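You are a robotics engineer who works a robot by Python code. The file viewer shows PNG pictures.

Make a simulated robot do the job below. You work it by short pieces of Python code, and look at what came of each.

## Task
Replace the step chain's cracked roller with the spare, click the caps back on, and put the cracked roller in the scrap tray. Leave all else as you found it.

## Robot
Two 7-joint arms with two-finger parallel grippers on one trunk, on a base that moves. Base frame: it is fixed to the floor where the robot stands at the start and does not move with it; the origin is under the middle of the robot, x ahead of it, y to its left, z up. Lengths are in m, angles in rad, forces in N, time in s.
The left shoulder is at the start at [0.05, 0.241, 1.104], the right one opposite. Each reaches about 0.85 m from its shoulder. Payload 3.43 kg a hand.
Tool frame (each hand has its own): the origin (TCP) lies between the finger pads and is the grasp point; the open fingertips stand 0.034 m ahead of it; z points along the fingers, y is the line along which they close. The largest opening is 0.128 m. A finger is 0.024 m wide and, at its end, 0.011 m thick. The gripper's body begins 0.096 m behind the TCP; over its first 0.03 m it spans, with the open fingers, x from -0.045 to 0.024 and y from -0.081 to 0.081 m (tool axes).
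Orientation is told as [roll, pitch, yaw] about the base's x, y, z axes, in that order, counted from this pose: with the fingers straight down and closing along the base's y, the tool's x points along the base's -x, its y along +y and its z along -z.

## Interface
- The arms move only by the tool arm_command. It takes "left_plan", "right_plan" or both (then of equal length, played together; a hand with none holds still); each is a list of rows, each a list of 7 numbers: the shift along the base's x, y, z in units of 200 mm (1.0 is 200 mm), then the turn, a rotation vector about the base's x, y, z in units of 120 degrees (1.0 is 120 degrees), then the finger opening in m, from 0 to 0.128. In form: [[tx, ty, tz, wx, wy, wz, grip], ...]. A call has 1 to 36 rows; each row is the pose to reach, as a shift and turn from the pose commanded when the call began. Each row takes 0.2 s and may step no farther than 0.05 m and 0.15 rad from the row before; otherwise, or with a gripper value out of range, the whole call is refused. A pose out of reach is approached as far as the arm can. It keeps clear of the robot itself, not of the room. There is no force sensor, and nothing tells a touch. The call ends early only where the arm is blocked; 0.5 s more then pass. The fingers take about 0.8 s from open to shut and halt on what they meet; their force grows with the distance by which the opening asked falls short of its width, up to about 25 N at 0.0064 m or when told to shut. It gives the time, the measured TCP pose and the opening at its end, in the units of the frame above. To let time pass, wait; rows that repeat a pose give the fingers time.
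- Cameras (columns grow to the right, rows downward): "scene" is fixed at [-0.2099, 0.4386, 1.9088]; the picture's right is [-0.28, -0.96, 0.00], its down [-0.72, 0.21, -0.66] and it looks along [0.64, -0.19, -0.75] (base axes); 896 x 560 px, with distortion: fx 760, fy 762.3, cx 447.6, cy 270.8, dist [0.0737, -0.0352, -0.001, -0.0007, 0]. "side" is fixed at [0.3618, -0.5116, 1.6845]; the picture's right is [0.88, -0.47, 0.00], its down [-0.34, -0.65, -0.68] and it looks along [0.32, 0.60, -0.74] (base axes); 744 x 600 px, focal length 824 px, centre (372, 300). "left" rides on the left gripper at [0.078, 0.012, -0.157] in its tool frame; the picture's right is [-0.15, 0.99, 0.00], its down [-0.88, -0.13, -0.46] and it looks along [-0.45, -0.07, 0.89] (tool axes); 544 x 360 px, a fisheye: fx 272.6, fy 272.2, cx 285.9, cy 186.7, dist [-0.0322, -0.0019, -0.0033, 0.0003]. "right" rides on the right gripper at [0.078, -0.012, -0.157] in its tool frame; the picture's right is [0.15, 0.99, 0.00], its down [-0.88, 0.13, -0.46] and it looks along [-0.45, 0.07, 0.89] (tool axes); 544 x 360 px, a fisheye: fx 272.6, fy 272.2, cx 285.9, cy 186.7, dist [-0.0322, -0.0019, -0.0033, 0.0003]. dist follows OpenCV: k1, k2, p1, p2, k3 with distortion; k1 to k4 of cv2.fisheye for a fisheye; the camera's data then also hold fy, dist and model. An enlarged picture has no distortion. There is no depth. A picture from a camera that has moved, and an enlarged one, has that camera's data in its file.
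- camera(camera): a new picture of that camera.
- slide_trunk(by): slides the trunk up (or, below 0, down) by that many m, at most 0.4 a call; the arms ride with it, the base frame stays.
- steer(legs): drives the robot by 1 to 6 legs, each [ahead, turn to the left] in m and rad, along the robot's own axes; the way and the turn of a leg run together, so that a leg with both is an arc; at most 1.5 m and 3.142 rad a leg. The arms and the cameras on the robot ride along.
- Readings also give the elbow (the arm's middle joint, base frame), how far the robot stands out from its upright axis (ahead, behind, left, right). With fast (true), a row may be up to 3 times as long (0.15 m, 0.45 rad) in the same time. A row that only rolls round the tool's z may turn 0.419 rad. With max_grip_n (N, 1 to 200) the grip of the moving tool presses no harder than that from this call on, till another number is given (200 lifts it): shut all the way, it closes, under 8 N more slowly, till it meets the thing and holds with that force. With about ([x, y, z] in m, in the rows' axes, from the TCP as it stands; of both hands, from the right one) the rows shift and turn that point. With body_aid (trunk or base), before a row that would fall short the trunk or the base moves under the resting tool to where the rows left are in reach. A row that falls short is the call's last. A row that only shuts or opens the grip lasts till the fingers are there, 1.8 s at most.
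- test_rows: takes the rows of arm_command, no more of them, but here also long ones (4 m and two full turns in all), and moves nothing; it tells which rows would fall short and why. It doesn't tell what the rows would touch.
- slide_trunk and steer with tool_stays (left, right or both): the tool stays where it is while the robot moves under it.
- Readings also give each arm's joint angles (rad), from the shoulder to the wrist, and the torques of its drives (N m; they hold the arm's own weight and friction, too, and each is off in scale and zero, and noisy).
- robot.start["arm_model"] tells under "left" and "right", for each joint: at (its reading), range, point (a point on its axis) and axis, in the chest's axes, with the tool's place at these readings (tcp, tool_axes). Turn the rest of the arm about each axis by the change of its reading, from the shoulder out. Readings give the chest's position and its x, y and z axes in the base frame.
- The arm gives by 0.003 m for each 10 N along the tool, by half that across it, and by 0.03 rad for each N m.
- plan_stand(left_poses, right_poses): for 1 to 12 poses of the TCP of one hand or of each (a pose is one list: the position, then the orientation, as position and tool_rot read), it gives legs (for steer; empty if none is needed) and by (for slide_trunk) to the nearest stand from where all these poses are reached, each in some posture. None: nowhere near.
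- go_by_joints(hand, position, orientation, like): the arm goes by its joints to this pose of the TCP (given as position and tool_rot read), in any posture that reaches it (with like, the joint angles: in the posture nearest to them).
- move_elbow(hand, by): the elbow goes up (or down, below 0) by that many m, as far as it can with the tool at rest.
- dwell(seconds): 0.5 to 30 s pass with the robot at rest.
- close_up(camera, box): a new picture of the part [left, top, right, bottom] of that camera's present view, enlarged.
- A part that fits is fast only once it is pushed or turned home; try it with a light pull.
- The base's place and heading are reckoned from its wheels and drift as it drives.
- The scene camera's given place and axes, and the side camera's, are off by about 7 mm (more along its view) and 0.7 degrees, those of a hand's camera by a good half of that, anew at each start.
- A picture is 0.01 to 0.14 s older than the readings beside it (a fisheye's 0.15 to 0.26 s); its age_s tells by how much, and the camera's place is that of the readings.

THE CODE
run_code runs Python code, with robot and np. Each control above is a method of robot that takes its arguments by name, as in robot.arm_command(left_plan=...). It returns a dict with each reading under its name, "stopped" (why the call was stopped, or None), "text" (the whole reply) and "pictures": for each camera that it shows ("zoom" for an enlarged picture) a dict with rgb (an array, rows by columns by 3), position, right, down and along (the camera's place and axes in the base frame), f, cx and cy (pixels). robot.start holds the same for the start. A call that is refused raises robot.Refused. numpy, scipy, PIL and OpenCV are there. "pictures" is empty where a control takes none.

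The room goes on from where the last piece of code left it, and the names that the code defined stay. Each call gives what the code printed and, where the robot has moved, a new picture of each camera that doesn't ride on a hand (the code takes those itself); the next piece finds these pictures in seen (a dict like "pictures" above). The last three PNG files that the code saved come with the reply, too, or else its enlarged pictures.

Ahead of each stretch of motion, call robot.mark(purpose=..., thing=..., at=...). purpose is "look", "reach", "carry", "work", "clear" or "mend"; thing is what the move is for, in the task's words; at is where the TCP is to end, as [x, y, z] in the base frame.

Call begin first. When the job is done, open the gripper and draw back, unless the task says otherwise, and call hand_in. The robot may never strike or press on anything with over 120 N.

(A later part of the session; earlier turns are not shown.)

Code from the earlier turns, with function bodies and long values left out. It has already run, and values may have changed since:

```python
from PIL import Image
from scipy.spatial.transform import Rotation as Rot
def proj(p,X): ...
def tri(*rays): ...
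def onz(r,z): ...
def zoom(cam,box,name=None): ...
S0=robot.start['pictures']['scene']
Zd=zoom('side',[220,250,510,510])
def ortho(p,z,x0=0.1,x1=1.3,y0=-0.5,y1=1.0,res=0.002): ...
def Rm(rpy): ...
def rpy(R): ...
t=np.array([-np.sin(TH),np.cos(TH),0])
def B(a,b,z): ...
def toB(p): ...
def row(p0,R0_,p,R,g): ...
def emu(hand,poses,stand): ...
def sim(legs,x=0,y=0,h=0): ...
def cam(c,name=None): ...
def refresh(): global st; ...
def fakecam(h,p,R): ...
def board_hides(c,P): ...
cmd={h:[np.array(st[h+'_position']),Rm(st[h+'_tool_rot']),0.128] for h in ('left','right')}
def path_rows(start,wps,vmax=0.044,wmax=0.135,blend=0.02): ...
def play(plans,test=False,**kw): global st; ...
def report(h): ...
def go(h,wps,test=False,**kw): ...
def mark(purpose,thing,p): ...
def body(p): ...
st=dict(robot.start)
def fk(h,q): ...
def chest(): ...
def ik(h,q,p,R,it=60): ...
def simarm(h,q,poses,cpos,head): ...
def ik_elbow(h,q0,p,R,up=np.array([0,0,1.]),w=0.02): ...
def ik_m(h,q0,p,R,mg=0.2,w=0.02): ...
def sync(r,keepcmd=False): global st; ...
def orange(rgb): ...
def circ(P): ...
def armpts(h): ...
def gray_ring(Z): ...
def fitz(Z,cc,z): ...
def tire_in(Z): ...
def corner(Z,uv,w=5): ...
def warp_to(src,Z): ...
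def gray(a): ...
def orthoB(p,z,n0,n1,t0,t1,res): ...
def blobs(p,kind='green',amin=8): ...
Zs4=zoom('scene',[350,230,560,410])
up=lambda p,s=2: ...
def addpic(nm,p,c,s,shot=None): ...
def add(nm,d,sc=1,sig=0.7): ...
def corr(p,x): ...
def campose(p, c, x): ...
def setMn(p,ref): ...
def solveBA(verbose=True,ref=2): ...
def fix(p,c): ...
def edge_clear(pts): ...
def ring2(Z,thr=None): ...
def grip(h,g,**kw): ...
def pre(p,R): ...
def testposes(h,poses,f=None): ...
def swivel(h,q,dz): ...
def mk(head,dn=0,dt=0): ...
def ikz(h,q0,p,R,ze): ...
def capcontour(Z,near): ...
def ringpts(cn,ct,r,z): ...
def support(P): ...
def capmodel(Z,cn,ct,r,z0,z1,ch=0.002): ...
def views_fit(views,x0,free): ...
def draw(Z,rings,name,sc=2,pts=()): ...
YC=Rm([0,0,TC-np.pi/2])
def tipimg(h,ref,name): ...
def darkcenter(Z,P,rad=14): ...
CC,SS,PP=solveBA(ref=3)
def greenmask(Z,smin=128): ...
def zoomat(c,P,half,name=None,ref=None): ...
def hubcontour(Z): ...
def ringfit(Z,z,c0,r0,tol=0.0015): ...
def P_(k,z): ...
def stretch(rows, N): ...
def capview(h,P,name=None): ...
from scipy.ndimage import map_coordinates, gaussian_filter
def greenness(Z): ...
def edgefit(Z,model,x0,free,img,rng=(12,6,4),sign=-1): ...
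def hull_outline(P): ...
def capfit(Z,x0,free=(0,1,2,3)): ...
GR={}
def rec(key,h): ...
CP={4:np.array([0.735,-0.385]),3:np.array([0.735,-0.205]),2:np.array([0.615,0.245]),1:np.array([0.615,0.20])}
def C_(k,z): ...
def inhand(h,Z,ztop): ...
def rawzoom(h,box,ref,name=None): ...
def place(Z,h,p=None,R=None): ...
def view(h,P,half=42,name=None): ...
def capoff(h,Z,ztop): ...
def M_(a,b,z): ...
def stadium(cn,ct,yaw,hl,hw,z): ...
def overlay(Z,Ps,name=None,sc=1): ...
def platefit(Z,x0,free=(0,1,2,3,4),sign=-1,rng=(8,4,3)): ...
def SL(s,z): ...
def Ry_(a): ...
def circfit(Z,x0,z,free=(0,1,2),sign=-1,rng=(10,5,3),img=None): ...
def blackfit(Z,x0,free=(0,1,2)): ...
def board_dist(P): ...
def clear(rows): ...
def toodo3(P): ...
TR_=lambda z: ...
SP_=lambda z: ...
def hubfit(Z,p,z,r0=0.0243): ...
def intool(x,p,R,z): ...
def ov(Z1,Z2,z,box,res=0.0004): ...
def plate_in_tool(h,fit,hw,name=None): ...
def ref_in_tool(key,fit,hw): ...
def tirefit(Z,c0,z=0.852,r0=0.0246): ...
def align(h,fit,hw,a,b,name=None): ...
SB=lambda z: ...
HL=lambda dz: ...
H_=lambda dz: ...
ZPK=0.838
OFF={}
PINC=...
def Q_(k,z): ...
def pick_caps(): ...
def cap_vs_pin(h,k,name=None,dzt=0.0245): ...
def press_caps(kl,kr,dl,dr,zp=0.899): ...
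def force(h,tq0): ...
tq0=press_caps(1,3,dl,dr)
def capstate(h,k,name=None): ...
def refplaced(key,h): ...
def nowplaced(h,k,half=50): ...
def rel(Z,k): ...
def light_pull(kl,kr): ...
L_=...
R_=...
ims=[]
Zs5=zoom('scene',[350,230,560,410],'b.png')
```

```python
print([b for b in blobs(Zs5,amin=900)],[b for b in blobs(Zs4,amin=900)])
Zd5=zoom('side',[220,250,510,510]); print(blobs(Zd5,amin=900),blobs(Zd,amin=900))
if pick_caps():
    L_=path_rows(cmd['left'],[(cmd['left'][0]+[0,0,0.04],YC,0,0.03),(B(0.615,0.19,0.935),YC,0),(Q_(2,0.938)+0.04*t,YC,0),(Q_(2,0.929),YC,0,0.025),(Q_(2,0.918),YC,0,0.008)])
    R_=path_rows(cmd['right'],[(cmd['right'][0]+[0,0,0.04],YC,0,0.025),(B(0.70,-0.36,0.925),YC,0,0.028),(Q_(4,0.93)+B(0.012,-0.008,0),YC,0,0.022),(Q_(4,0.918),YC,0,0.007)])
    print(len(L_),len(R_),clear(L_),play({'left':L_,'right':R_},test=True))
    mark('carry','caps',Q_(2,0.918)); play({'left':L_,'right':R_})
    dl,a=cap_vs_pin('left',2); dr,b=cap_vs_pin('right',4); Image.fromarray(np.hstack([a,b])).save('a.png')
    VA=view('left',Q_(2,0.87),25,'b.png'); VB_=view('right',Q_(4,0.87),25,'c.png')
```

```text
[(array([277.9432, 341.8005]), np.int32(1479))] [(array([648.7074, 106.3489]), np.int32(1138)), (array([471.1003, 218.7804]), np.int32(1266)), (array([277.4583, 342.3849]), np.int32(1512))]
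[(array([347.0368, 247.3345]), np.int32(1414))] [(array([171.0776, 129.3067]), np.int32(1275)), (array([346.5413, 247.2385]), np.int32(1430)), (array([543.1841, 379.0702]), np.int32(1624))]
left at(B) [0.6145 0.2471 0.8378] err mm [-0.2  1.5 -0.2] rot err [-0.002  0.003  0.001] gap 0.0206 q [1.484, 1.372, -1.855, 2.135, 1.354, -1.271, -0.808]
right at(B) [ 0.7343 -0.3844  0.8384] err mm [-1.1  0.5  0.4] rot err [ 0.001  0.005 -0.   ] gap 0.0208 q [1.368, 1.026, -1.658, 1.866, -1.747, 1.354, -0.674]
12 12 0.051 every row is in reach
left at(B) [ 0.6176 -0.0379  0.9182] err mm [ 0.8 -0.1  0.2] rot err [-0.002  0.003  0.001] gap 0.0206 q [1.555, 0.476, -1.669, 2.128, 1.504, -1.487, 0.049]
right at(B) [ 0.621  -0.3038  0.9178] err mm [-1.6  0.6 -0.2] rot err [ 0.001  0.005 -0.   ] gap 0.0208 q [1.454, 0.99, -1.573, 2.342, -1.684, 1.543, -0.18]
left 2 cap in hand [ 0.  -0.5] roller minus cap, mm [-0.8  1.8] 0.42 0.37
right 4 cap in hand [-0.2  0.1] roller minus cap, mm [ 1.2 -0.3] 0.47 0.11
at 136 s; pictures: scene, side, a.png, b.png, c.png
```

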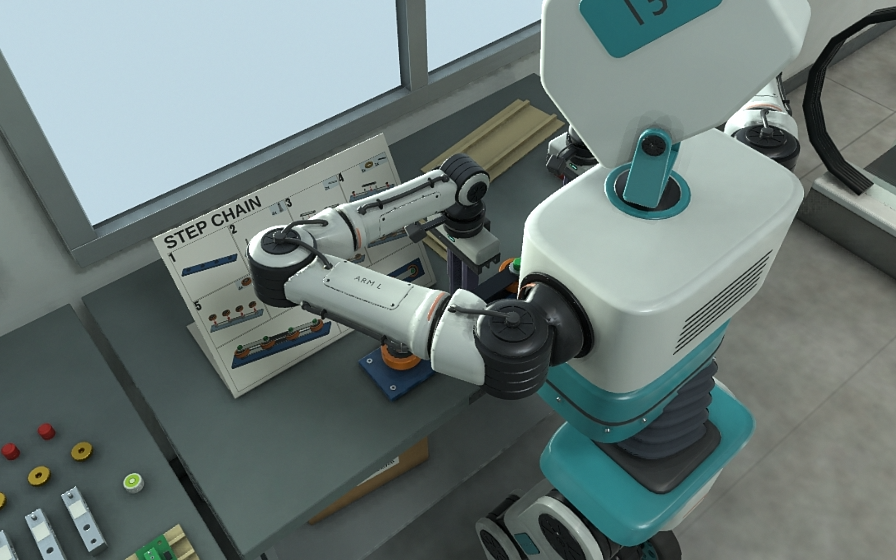

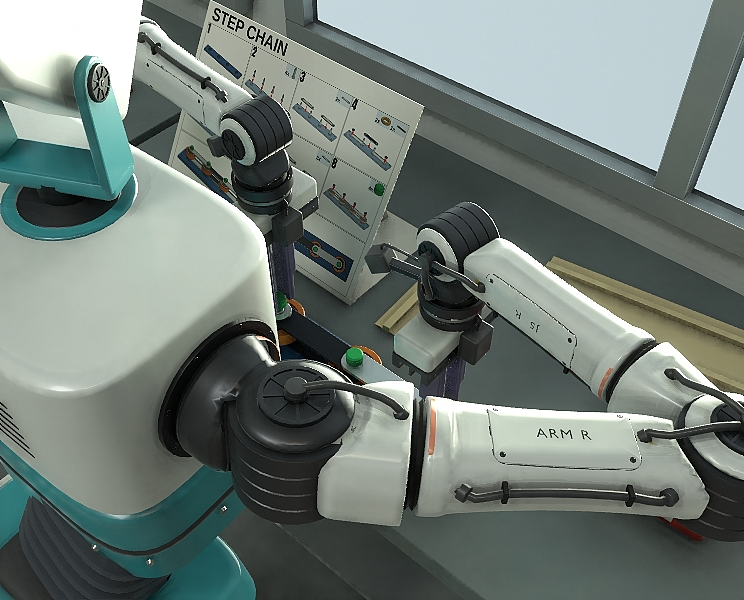

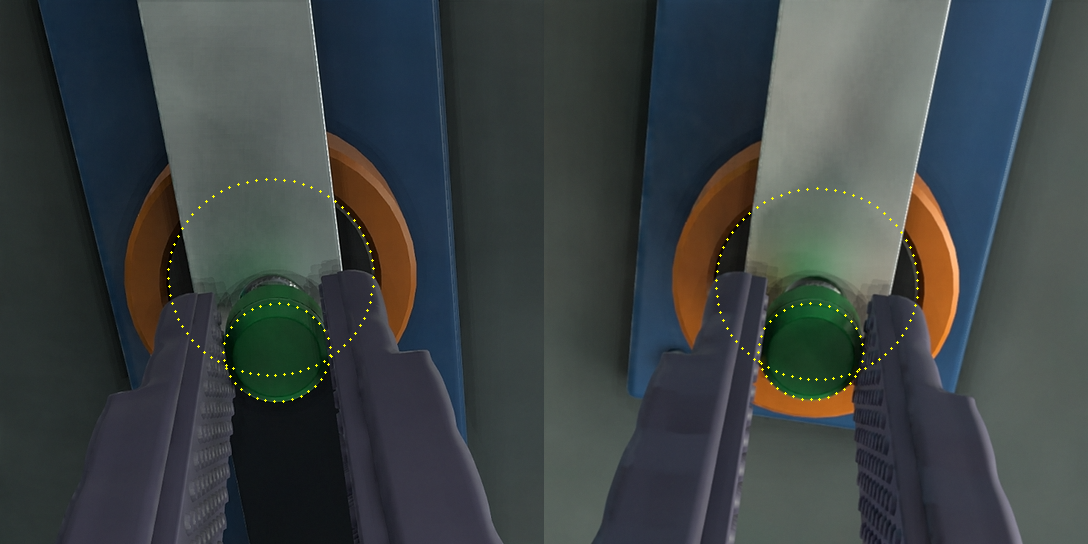

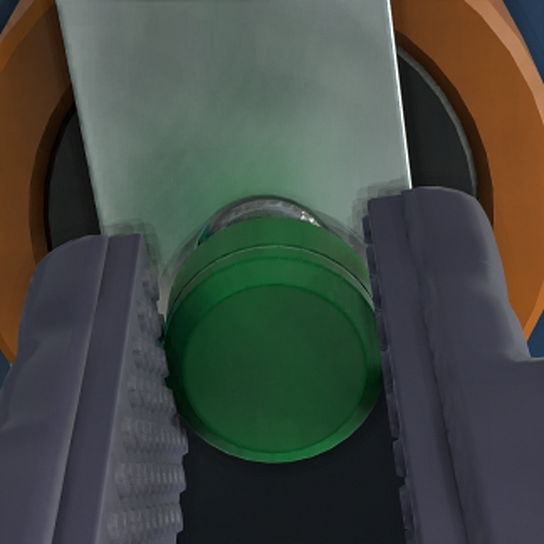

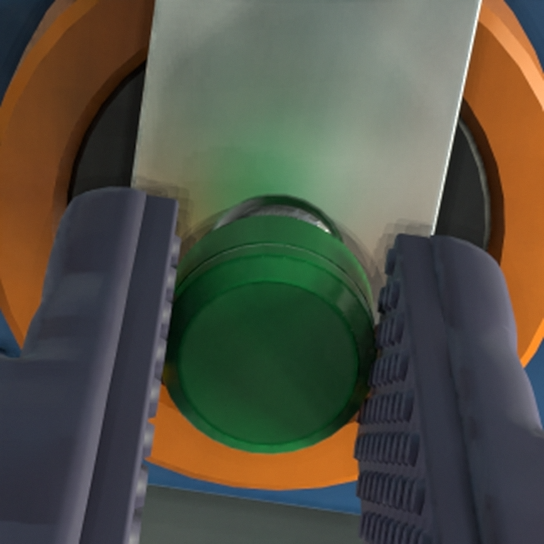

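```python
tq0=press_caps(2,4,np.array([-0.0005,0.0007]),np.array([0.0012,0.0]))
ims=[]
for h,k in (('left',2),('right',4)):
    Z=nowplaced(h,k); ims.append(Z['rgb']); print(k,'now   ',rel(Z,k))
print(4,'before',rel(refplaced('cap4','right'),4))
Image.fromarray(np.hstack(ims).astype('uint8')).save('a.png'); zoom('side',[250,275,310,335],'b.png');
```

```text
left at(B) [ 0.6163 -0.0358  0.9084] err mm [-0.1  1.5  0.9] rot err [-0.002  0.001  0.001] gap 0.0206 q [1.536, 0.476, -1.686, 2.128, 1.475, -1.475, 0.052]
right at(B) [ 0.623  -0.3039  0.9085] err mm [-0.5  0.5  1. ] rot err [ 0.003  0.007 -0.   ] gap 0.0208 q [1.431, 0.99, -1.588, 2.332, -1.714, 1.525, -0.188]
{'left': array([-0.9, -0.6, -4.4]), 'right': array([-0. , -2.4,  1.7])}
left at(B) [ 0.6159 -0.0366  0.9075] err mm [-0.6  0.7  8.5] rot err [-0.006 -0.004  0.001] gap 0.0209 q [1.531, 0.478, -1.688, 2.126, 1.464, -1.47, 0.049]
right at(B) [ 0.6228 -0.3034  0.9068] err mm [-0.7  1.   7.8] rot err [ 0.003 -0.001  0.001] gap 0.0208 q [1.424, 0.986, -1.59, 2.327, -1.724, 1.52, -0.192]
{'left': array([ -0.6,  -4. , -21.3]), 'right': array([  1.8,  -0.6, -17.3])}
2 now    ('cap', array([ 0.6164, -0.0388]), 'cap-roller mm', array([ 0.29, -1.7 ]), 'hub r', np.float64(0.02486))
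4 now    ('cap', array([ 0.6233, -0.305 ]), 'cap-roller mm', array([0.05, 0.76]), 'hub r', np.float64(0.02489))
4 before ('cap', array([ 0.6228, -0.3043]), 'cap-roller mm', array([0.05, 0.39]), 'hub r', np.float64(0.02487))
at 137 s; pictures: scene, side, a.png, b.png
```

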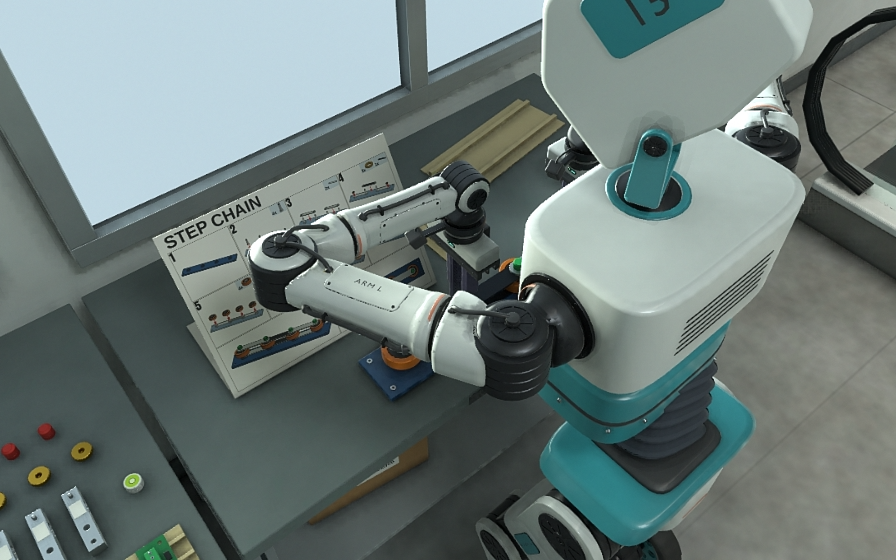

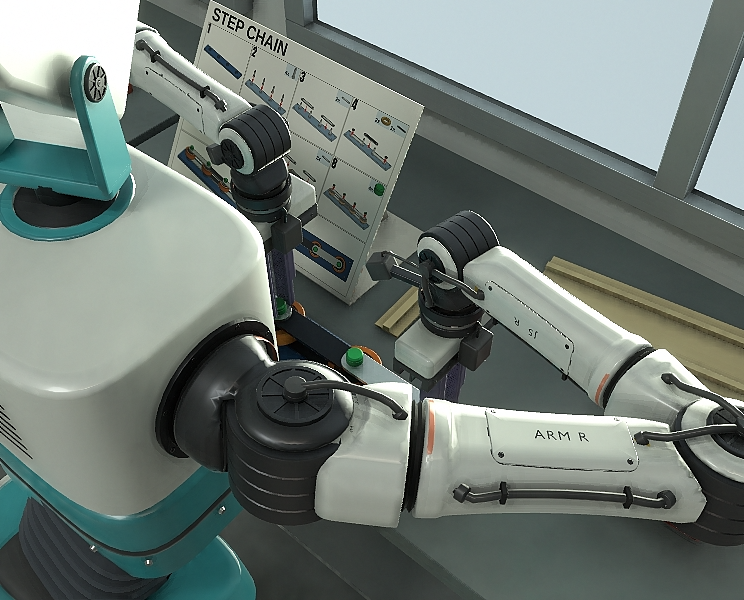

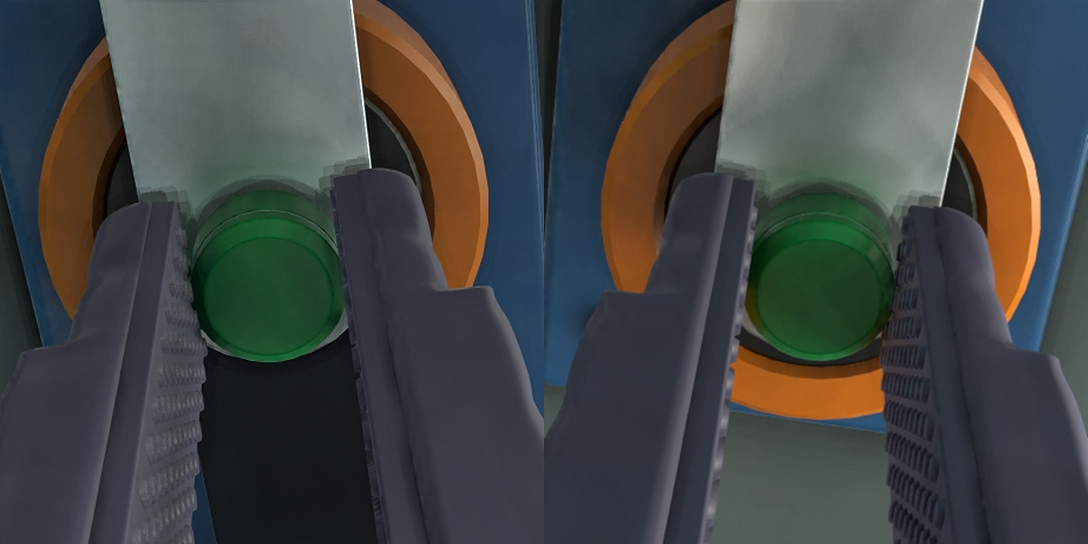

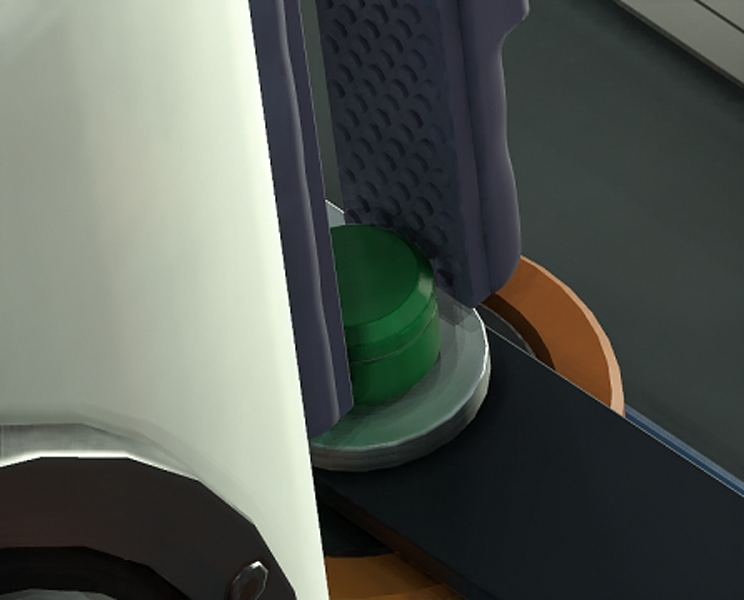

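```python
light_pull(2,4); zoom('side',[250,275,310,335],'b.png');
```

```text
left at(B) [ 0.6158 -0.0366  0.9075] err mm [-0.7  0.8  0.5] rot err [ 0.001 -0.001  0.002] gap 0.0217 q [1.532, 0.476, -1.686, 2.129, 1.47, -1.477, 0.056]
right at(B) [ 0.6235 -0.3041  0.9068] err mm [0.1 0.3 0.5] rot err [0.007 0.003 0.001] gap 0.0216 q [1.424, 0.995, -1.587, 2.332, -1.721, 1.52, -0.195]
{'left': array([-1.6, -0.3, -1.3]), 'right': array([ 1.1, -2.2,  3.4])}
left at(B) [ 0.618  -0.0373  0.9116] err mm [ 1.5 -0.  -1.9] rot err [ 0.002 -0.002  0.004] gap 0.0218 q [1.541, 0.475, -1.676, 2.131, 1.482, -1.485, 0.059]
right at(B) [ 0.623  -0.3052  0.9124] err mm [-0.4 -0.8 -0.4] rot err [0.005 0.001 0.001] gap 0.0221 q [1.436, 0.998, -1.574, 2.339, -1.702, 1.532, -0.194]
{'left': array([-2. , -1.8,  4.4]), 'right': array([ 0.6, -1.1,  7.1])}
2 ('cap', array([ 0.6164, -0.0378]), 'cap-roller mm', array([ 0.43, -1.32]), 'hub r', np.float64(0.02471))
4 ('cap', array([ 0.6233, -0.3037]), 'cap-roller mm', array([0.01, 0.9 ]), 'hub r', np.float64(0.02497))
at 139 s; pictures: scene, side, a.png, b.png
```

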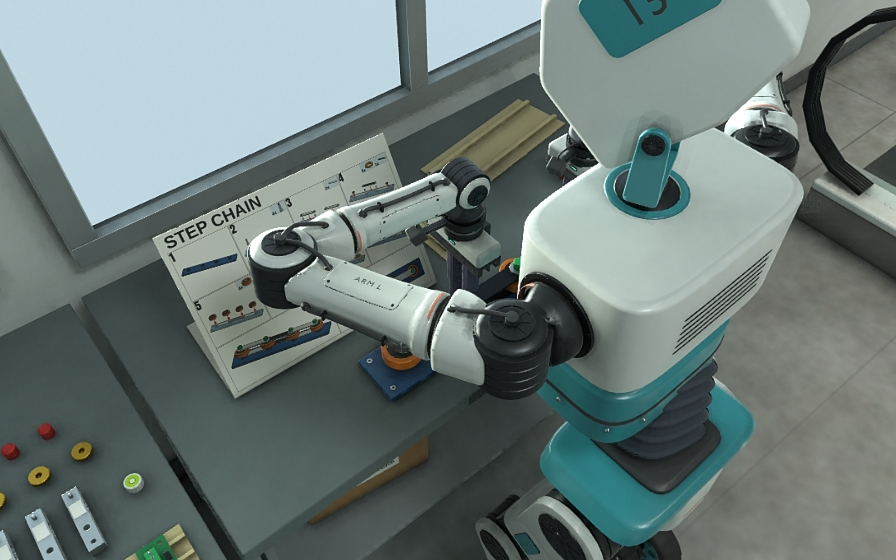

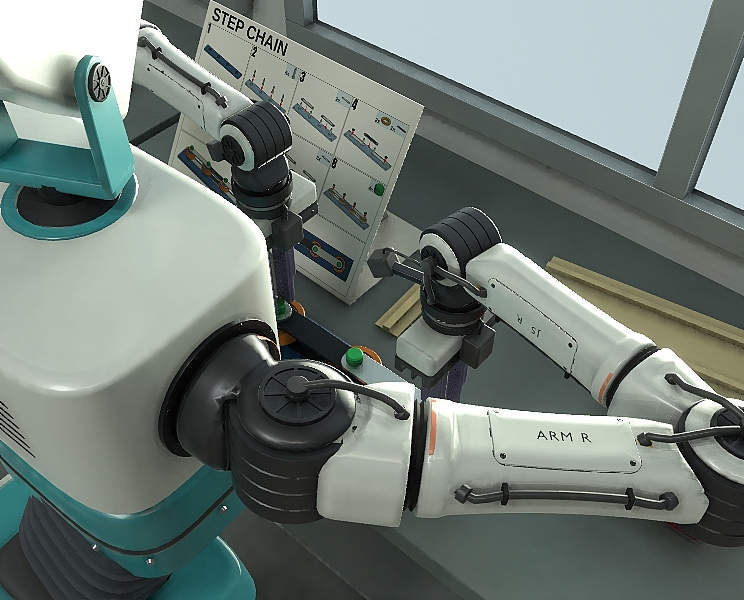

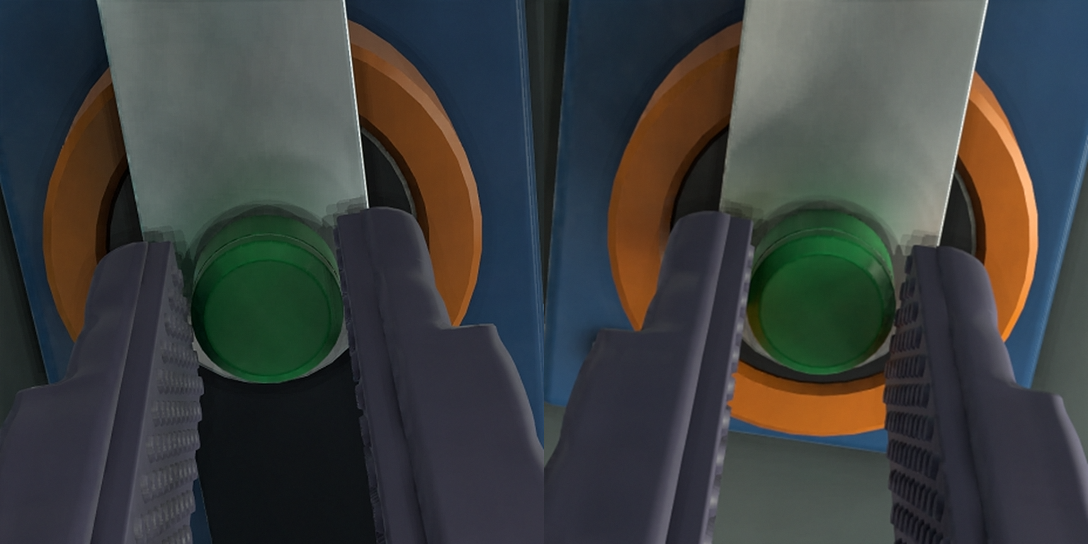

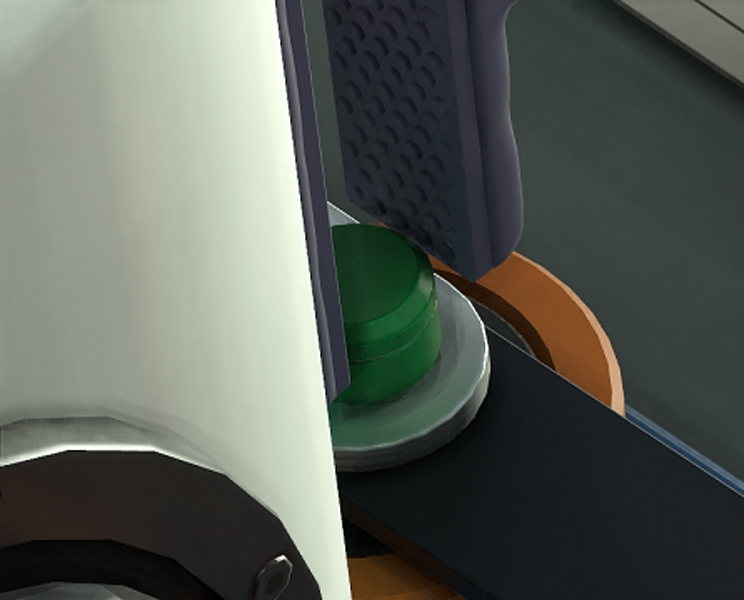

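```python
mark('clear','step chain',B(0.60,-0.42,1.03))
play({h:[(cmd[h][0],YC,0.045)] for h in cmd})
L_=path_rows(cmd['left'],[(cmd['left'][0]+[0,0,0.03],YC,0.06,0.03),(B(0.60,0.22,1.03),YC,0.11)])
R_=path_rows(cmd['right'],[(cmd['right'][0]+[0,0,0.03],YC,0.06,0.03),(B(0.61,-0.43,1.03),YC,0.11,0.03)])
print(clear(L_),play({'left':L_,'right':R_},test=True))
play({'left':L_,'right':R_},max_grip_n=200)
Zs6=zoom('scene',[350,230,560,410],'a.png'); Zd6=zoom('side',[220,250,510,510])
print('scene',blobs(Zs6,amin=900),'\n start',blobs(Zs4,amin=900)); print('side',blobs(Zd6,amin=900),'\n start',blobs(Zd,amin=900))
WLf=zoom('left',[0,0,544,360]); WRf=zoom('right',[0,0,544,360]); Lf=cam('left'); Rf=cam('right')
Image.fromarray(np.vstack([np.hstack([WLf['rgb'],WRf['rgb']]),np.hstack([Lf['rgb'],Rf['rgb']])]).astype('uint8')).save('b.png')
Sf=cam('scene'); Df=cam('side')
a=gray(S0['rgb']); b=gray(Sf['rgb']); Image.fromarray(np.dstack([a,b,b])).save('c.png')
```

```text
left at(B) [ 0.6168 -0.0377  0.9142] err mm [ 0.4 -0.4  0.7] rot err [ 0.001 -0.002  0.002] gap 0.0447 q [1.543, 0.475, -1.674, 2.131, 1.485, -1.487, 0.058]
right at(B) [ 0.6231 -0.3047  0.9138] err mm [-0.3 -0.3  1. ] rot err [0.005 0.    0.001] gap 0.045 q [1.438, 0.995, -1.573, 2.339, -1.698, 1.536, -0.192]
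0.086 every row is in reach
left at(B) [0.5969 0.2211 1.0303] err mm [-3.1  1.1  0.3] rot err [0.001 0.    0.001] gap 0.1094 q [1.724, 1.384, -1.433, 2.264, 1.78, -1.773, -0.703]
right at(B) [ 0.6104 -0.431   1.0308] err mm [ 0.4 -1.   0.8] rot err [-0.     0.004 -0.002] gap 0.1099 q [1.641, 1.445, -1.325, 2.334, -1.339, 1.791, -0.618]
scene [(array([471.6581, 217.7662]), np.int32(1129)), (array([277.9222, 341.8585]), np.int32(1491))] 
 start [(array([648.7074, 106.3489]), np.int32(1138)), (array([471.1003, 218.7804]), np.int32(1266)), (array([277.4583, 342.3849]), np.int32(1512))]
side [(array([174.2655, 129.1763]), np.int32(987)), (array([347.0752, 247.2853]), np.int32(1423)), (array([543.7745, 378.9112]), np.int32(1632))] 
 start [(array([171.0776, 129.3067]), np.int32(1275)), (array([346.5413, 247.2385]), np.int32(1430)), (array([543.1841, 379.0702]), np.int32(1624))]
at 142 s; pictures: scene, side, a.png, b.png, c.png
```

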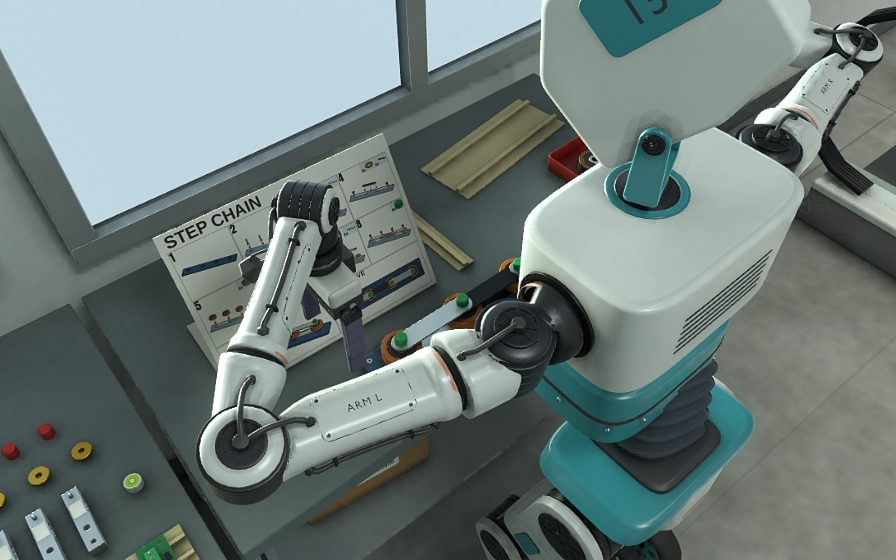

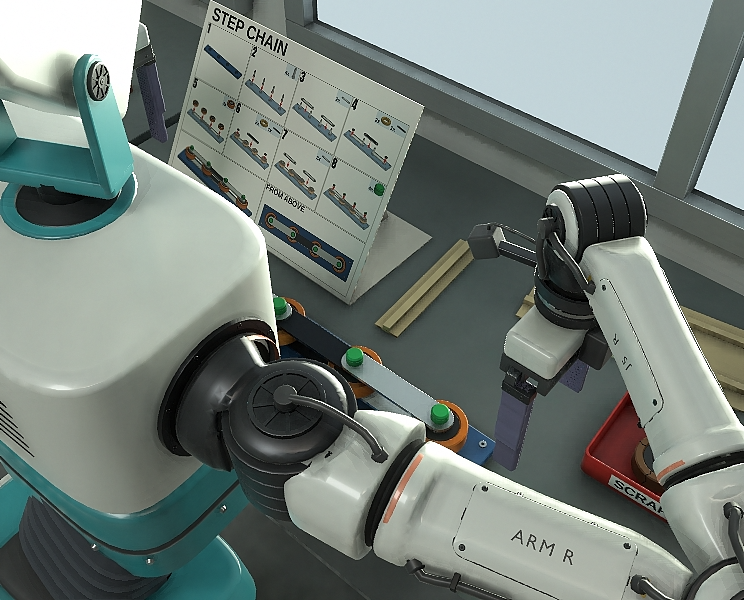

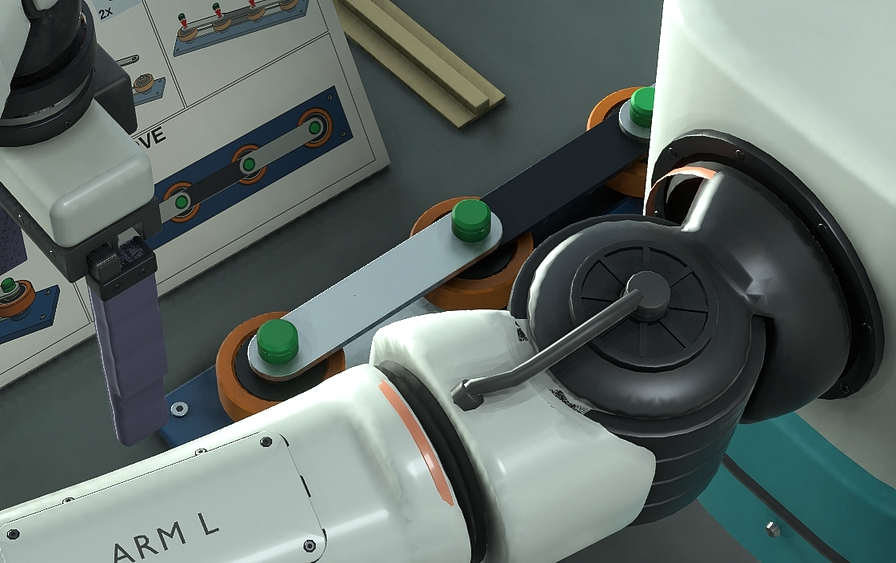

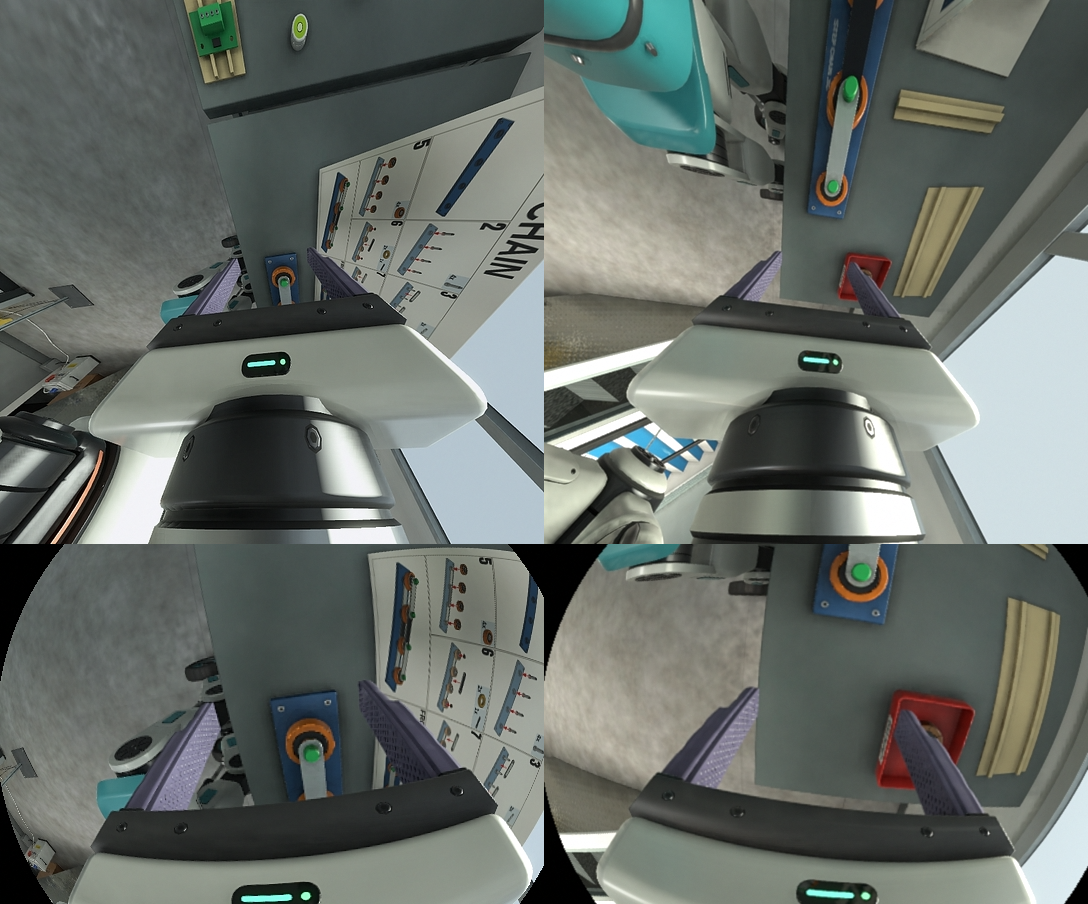

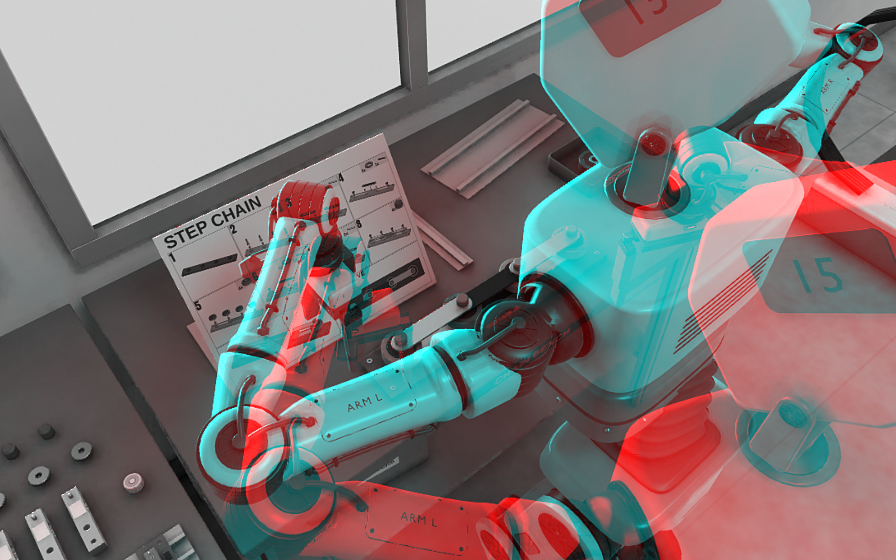

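Request:
hand_in()

```text
Handed in.
```

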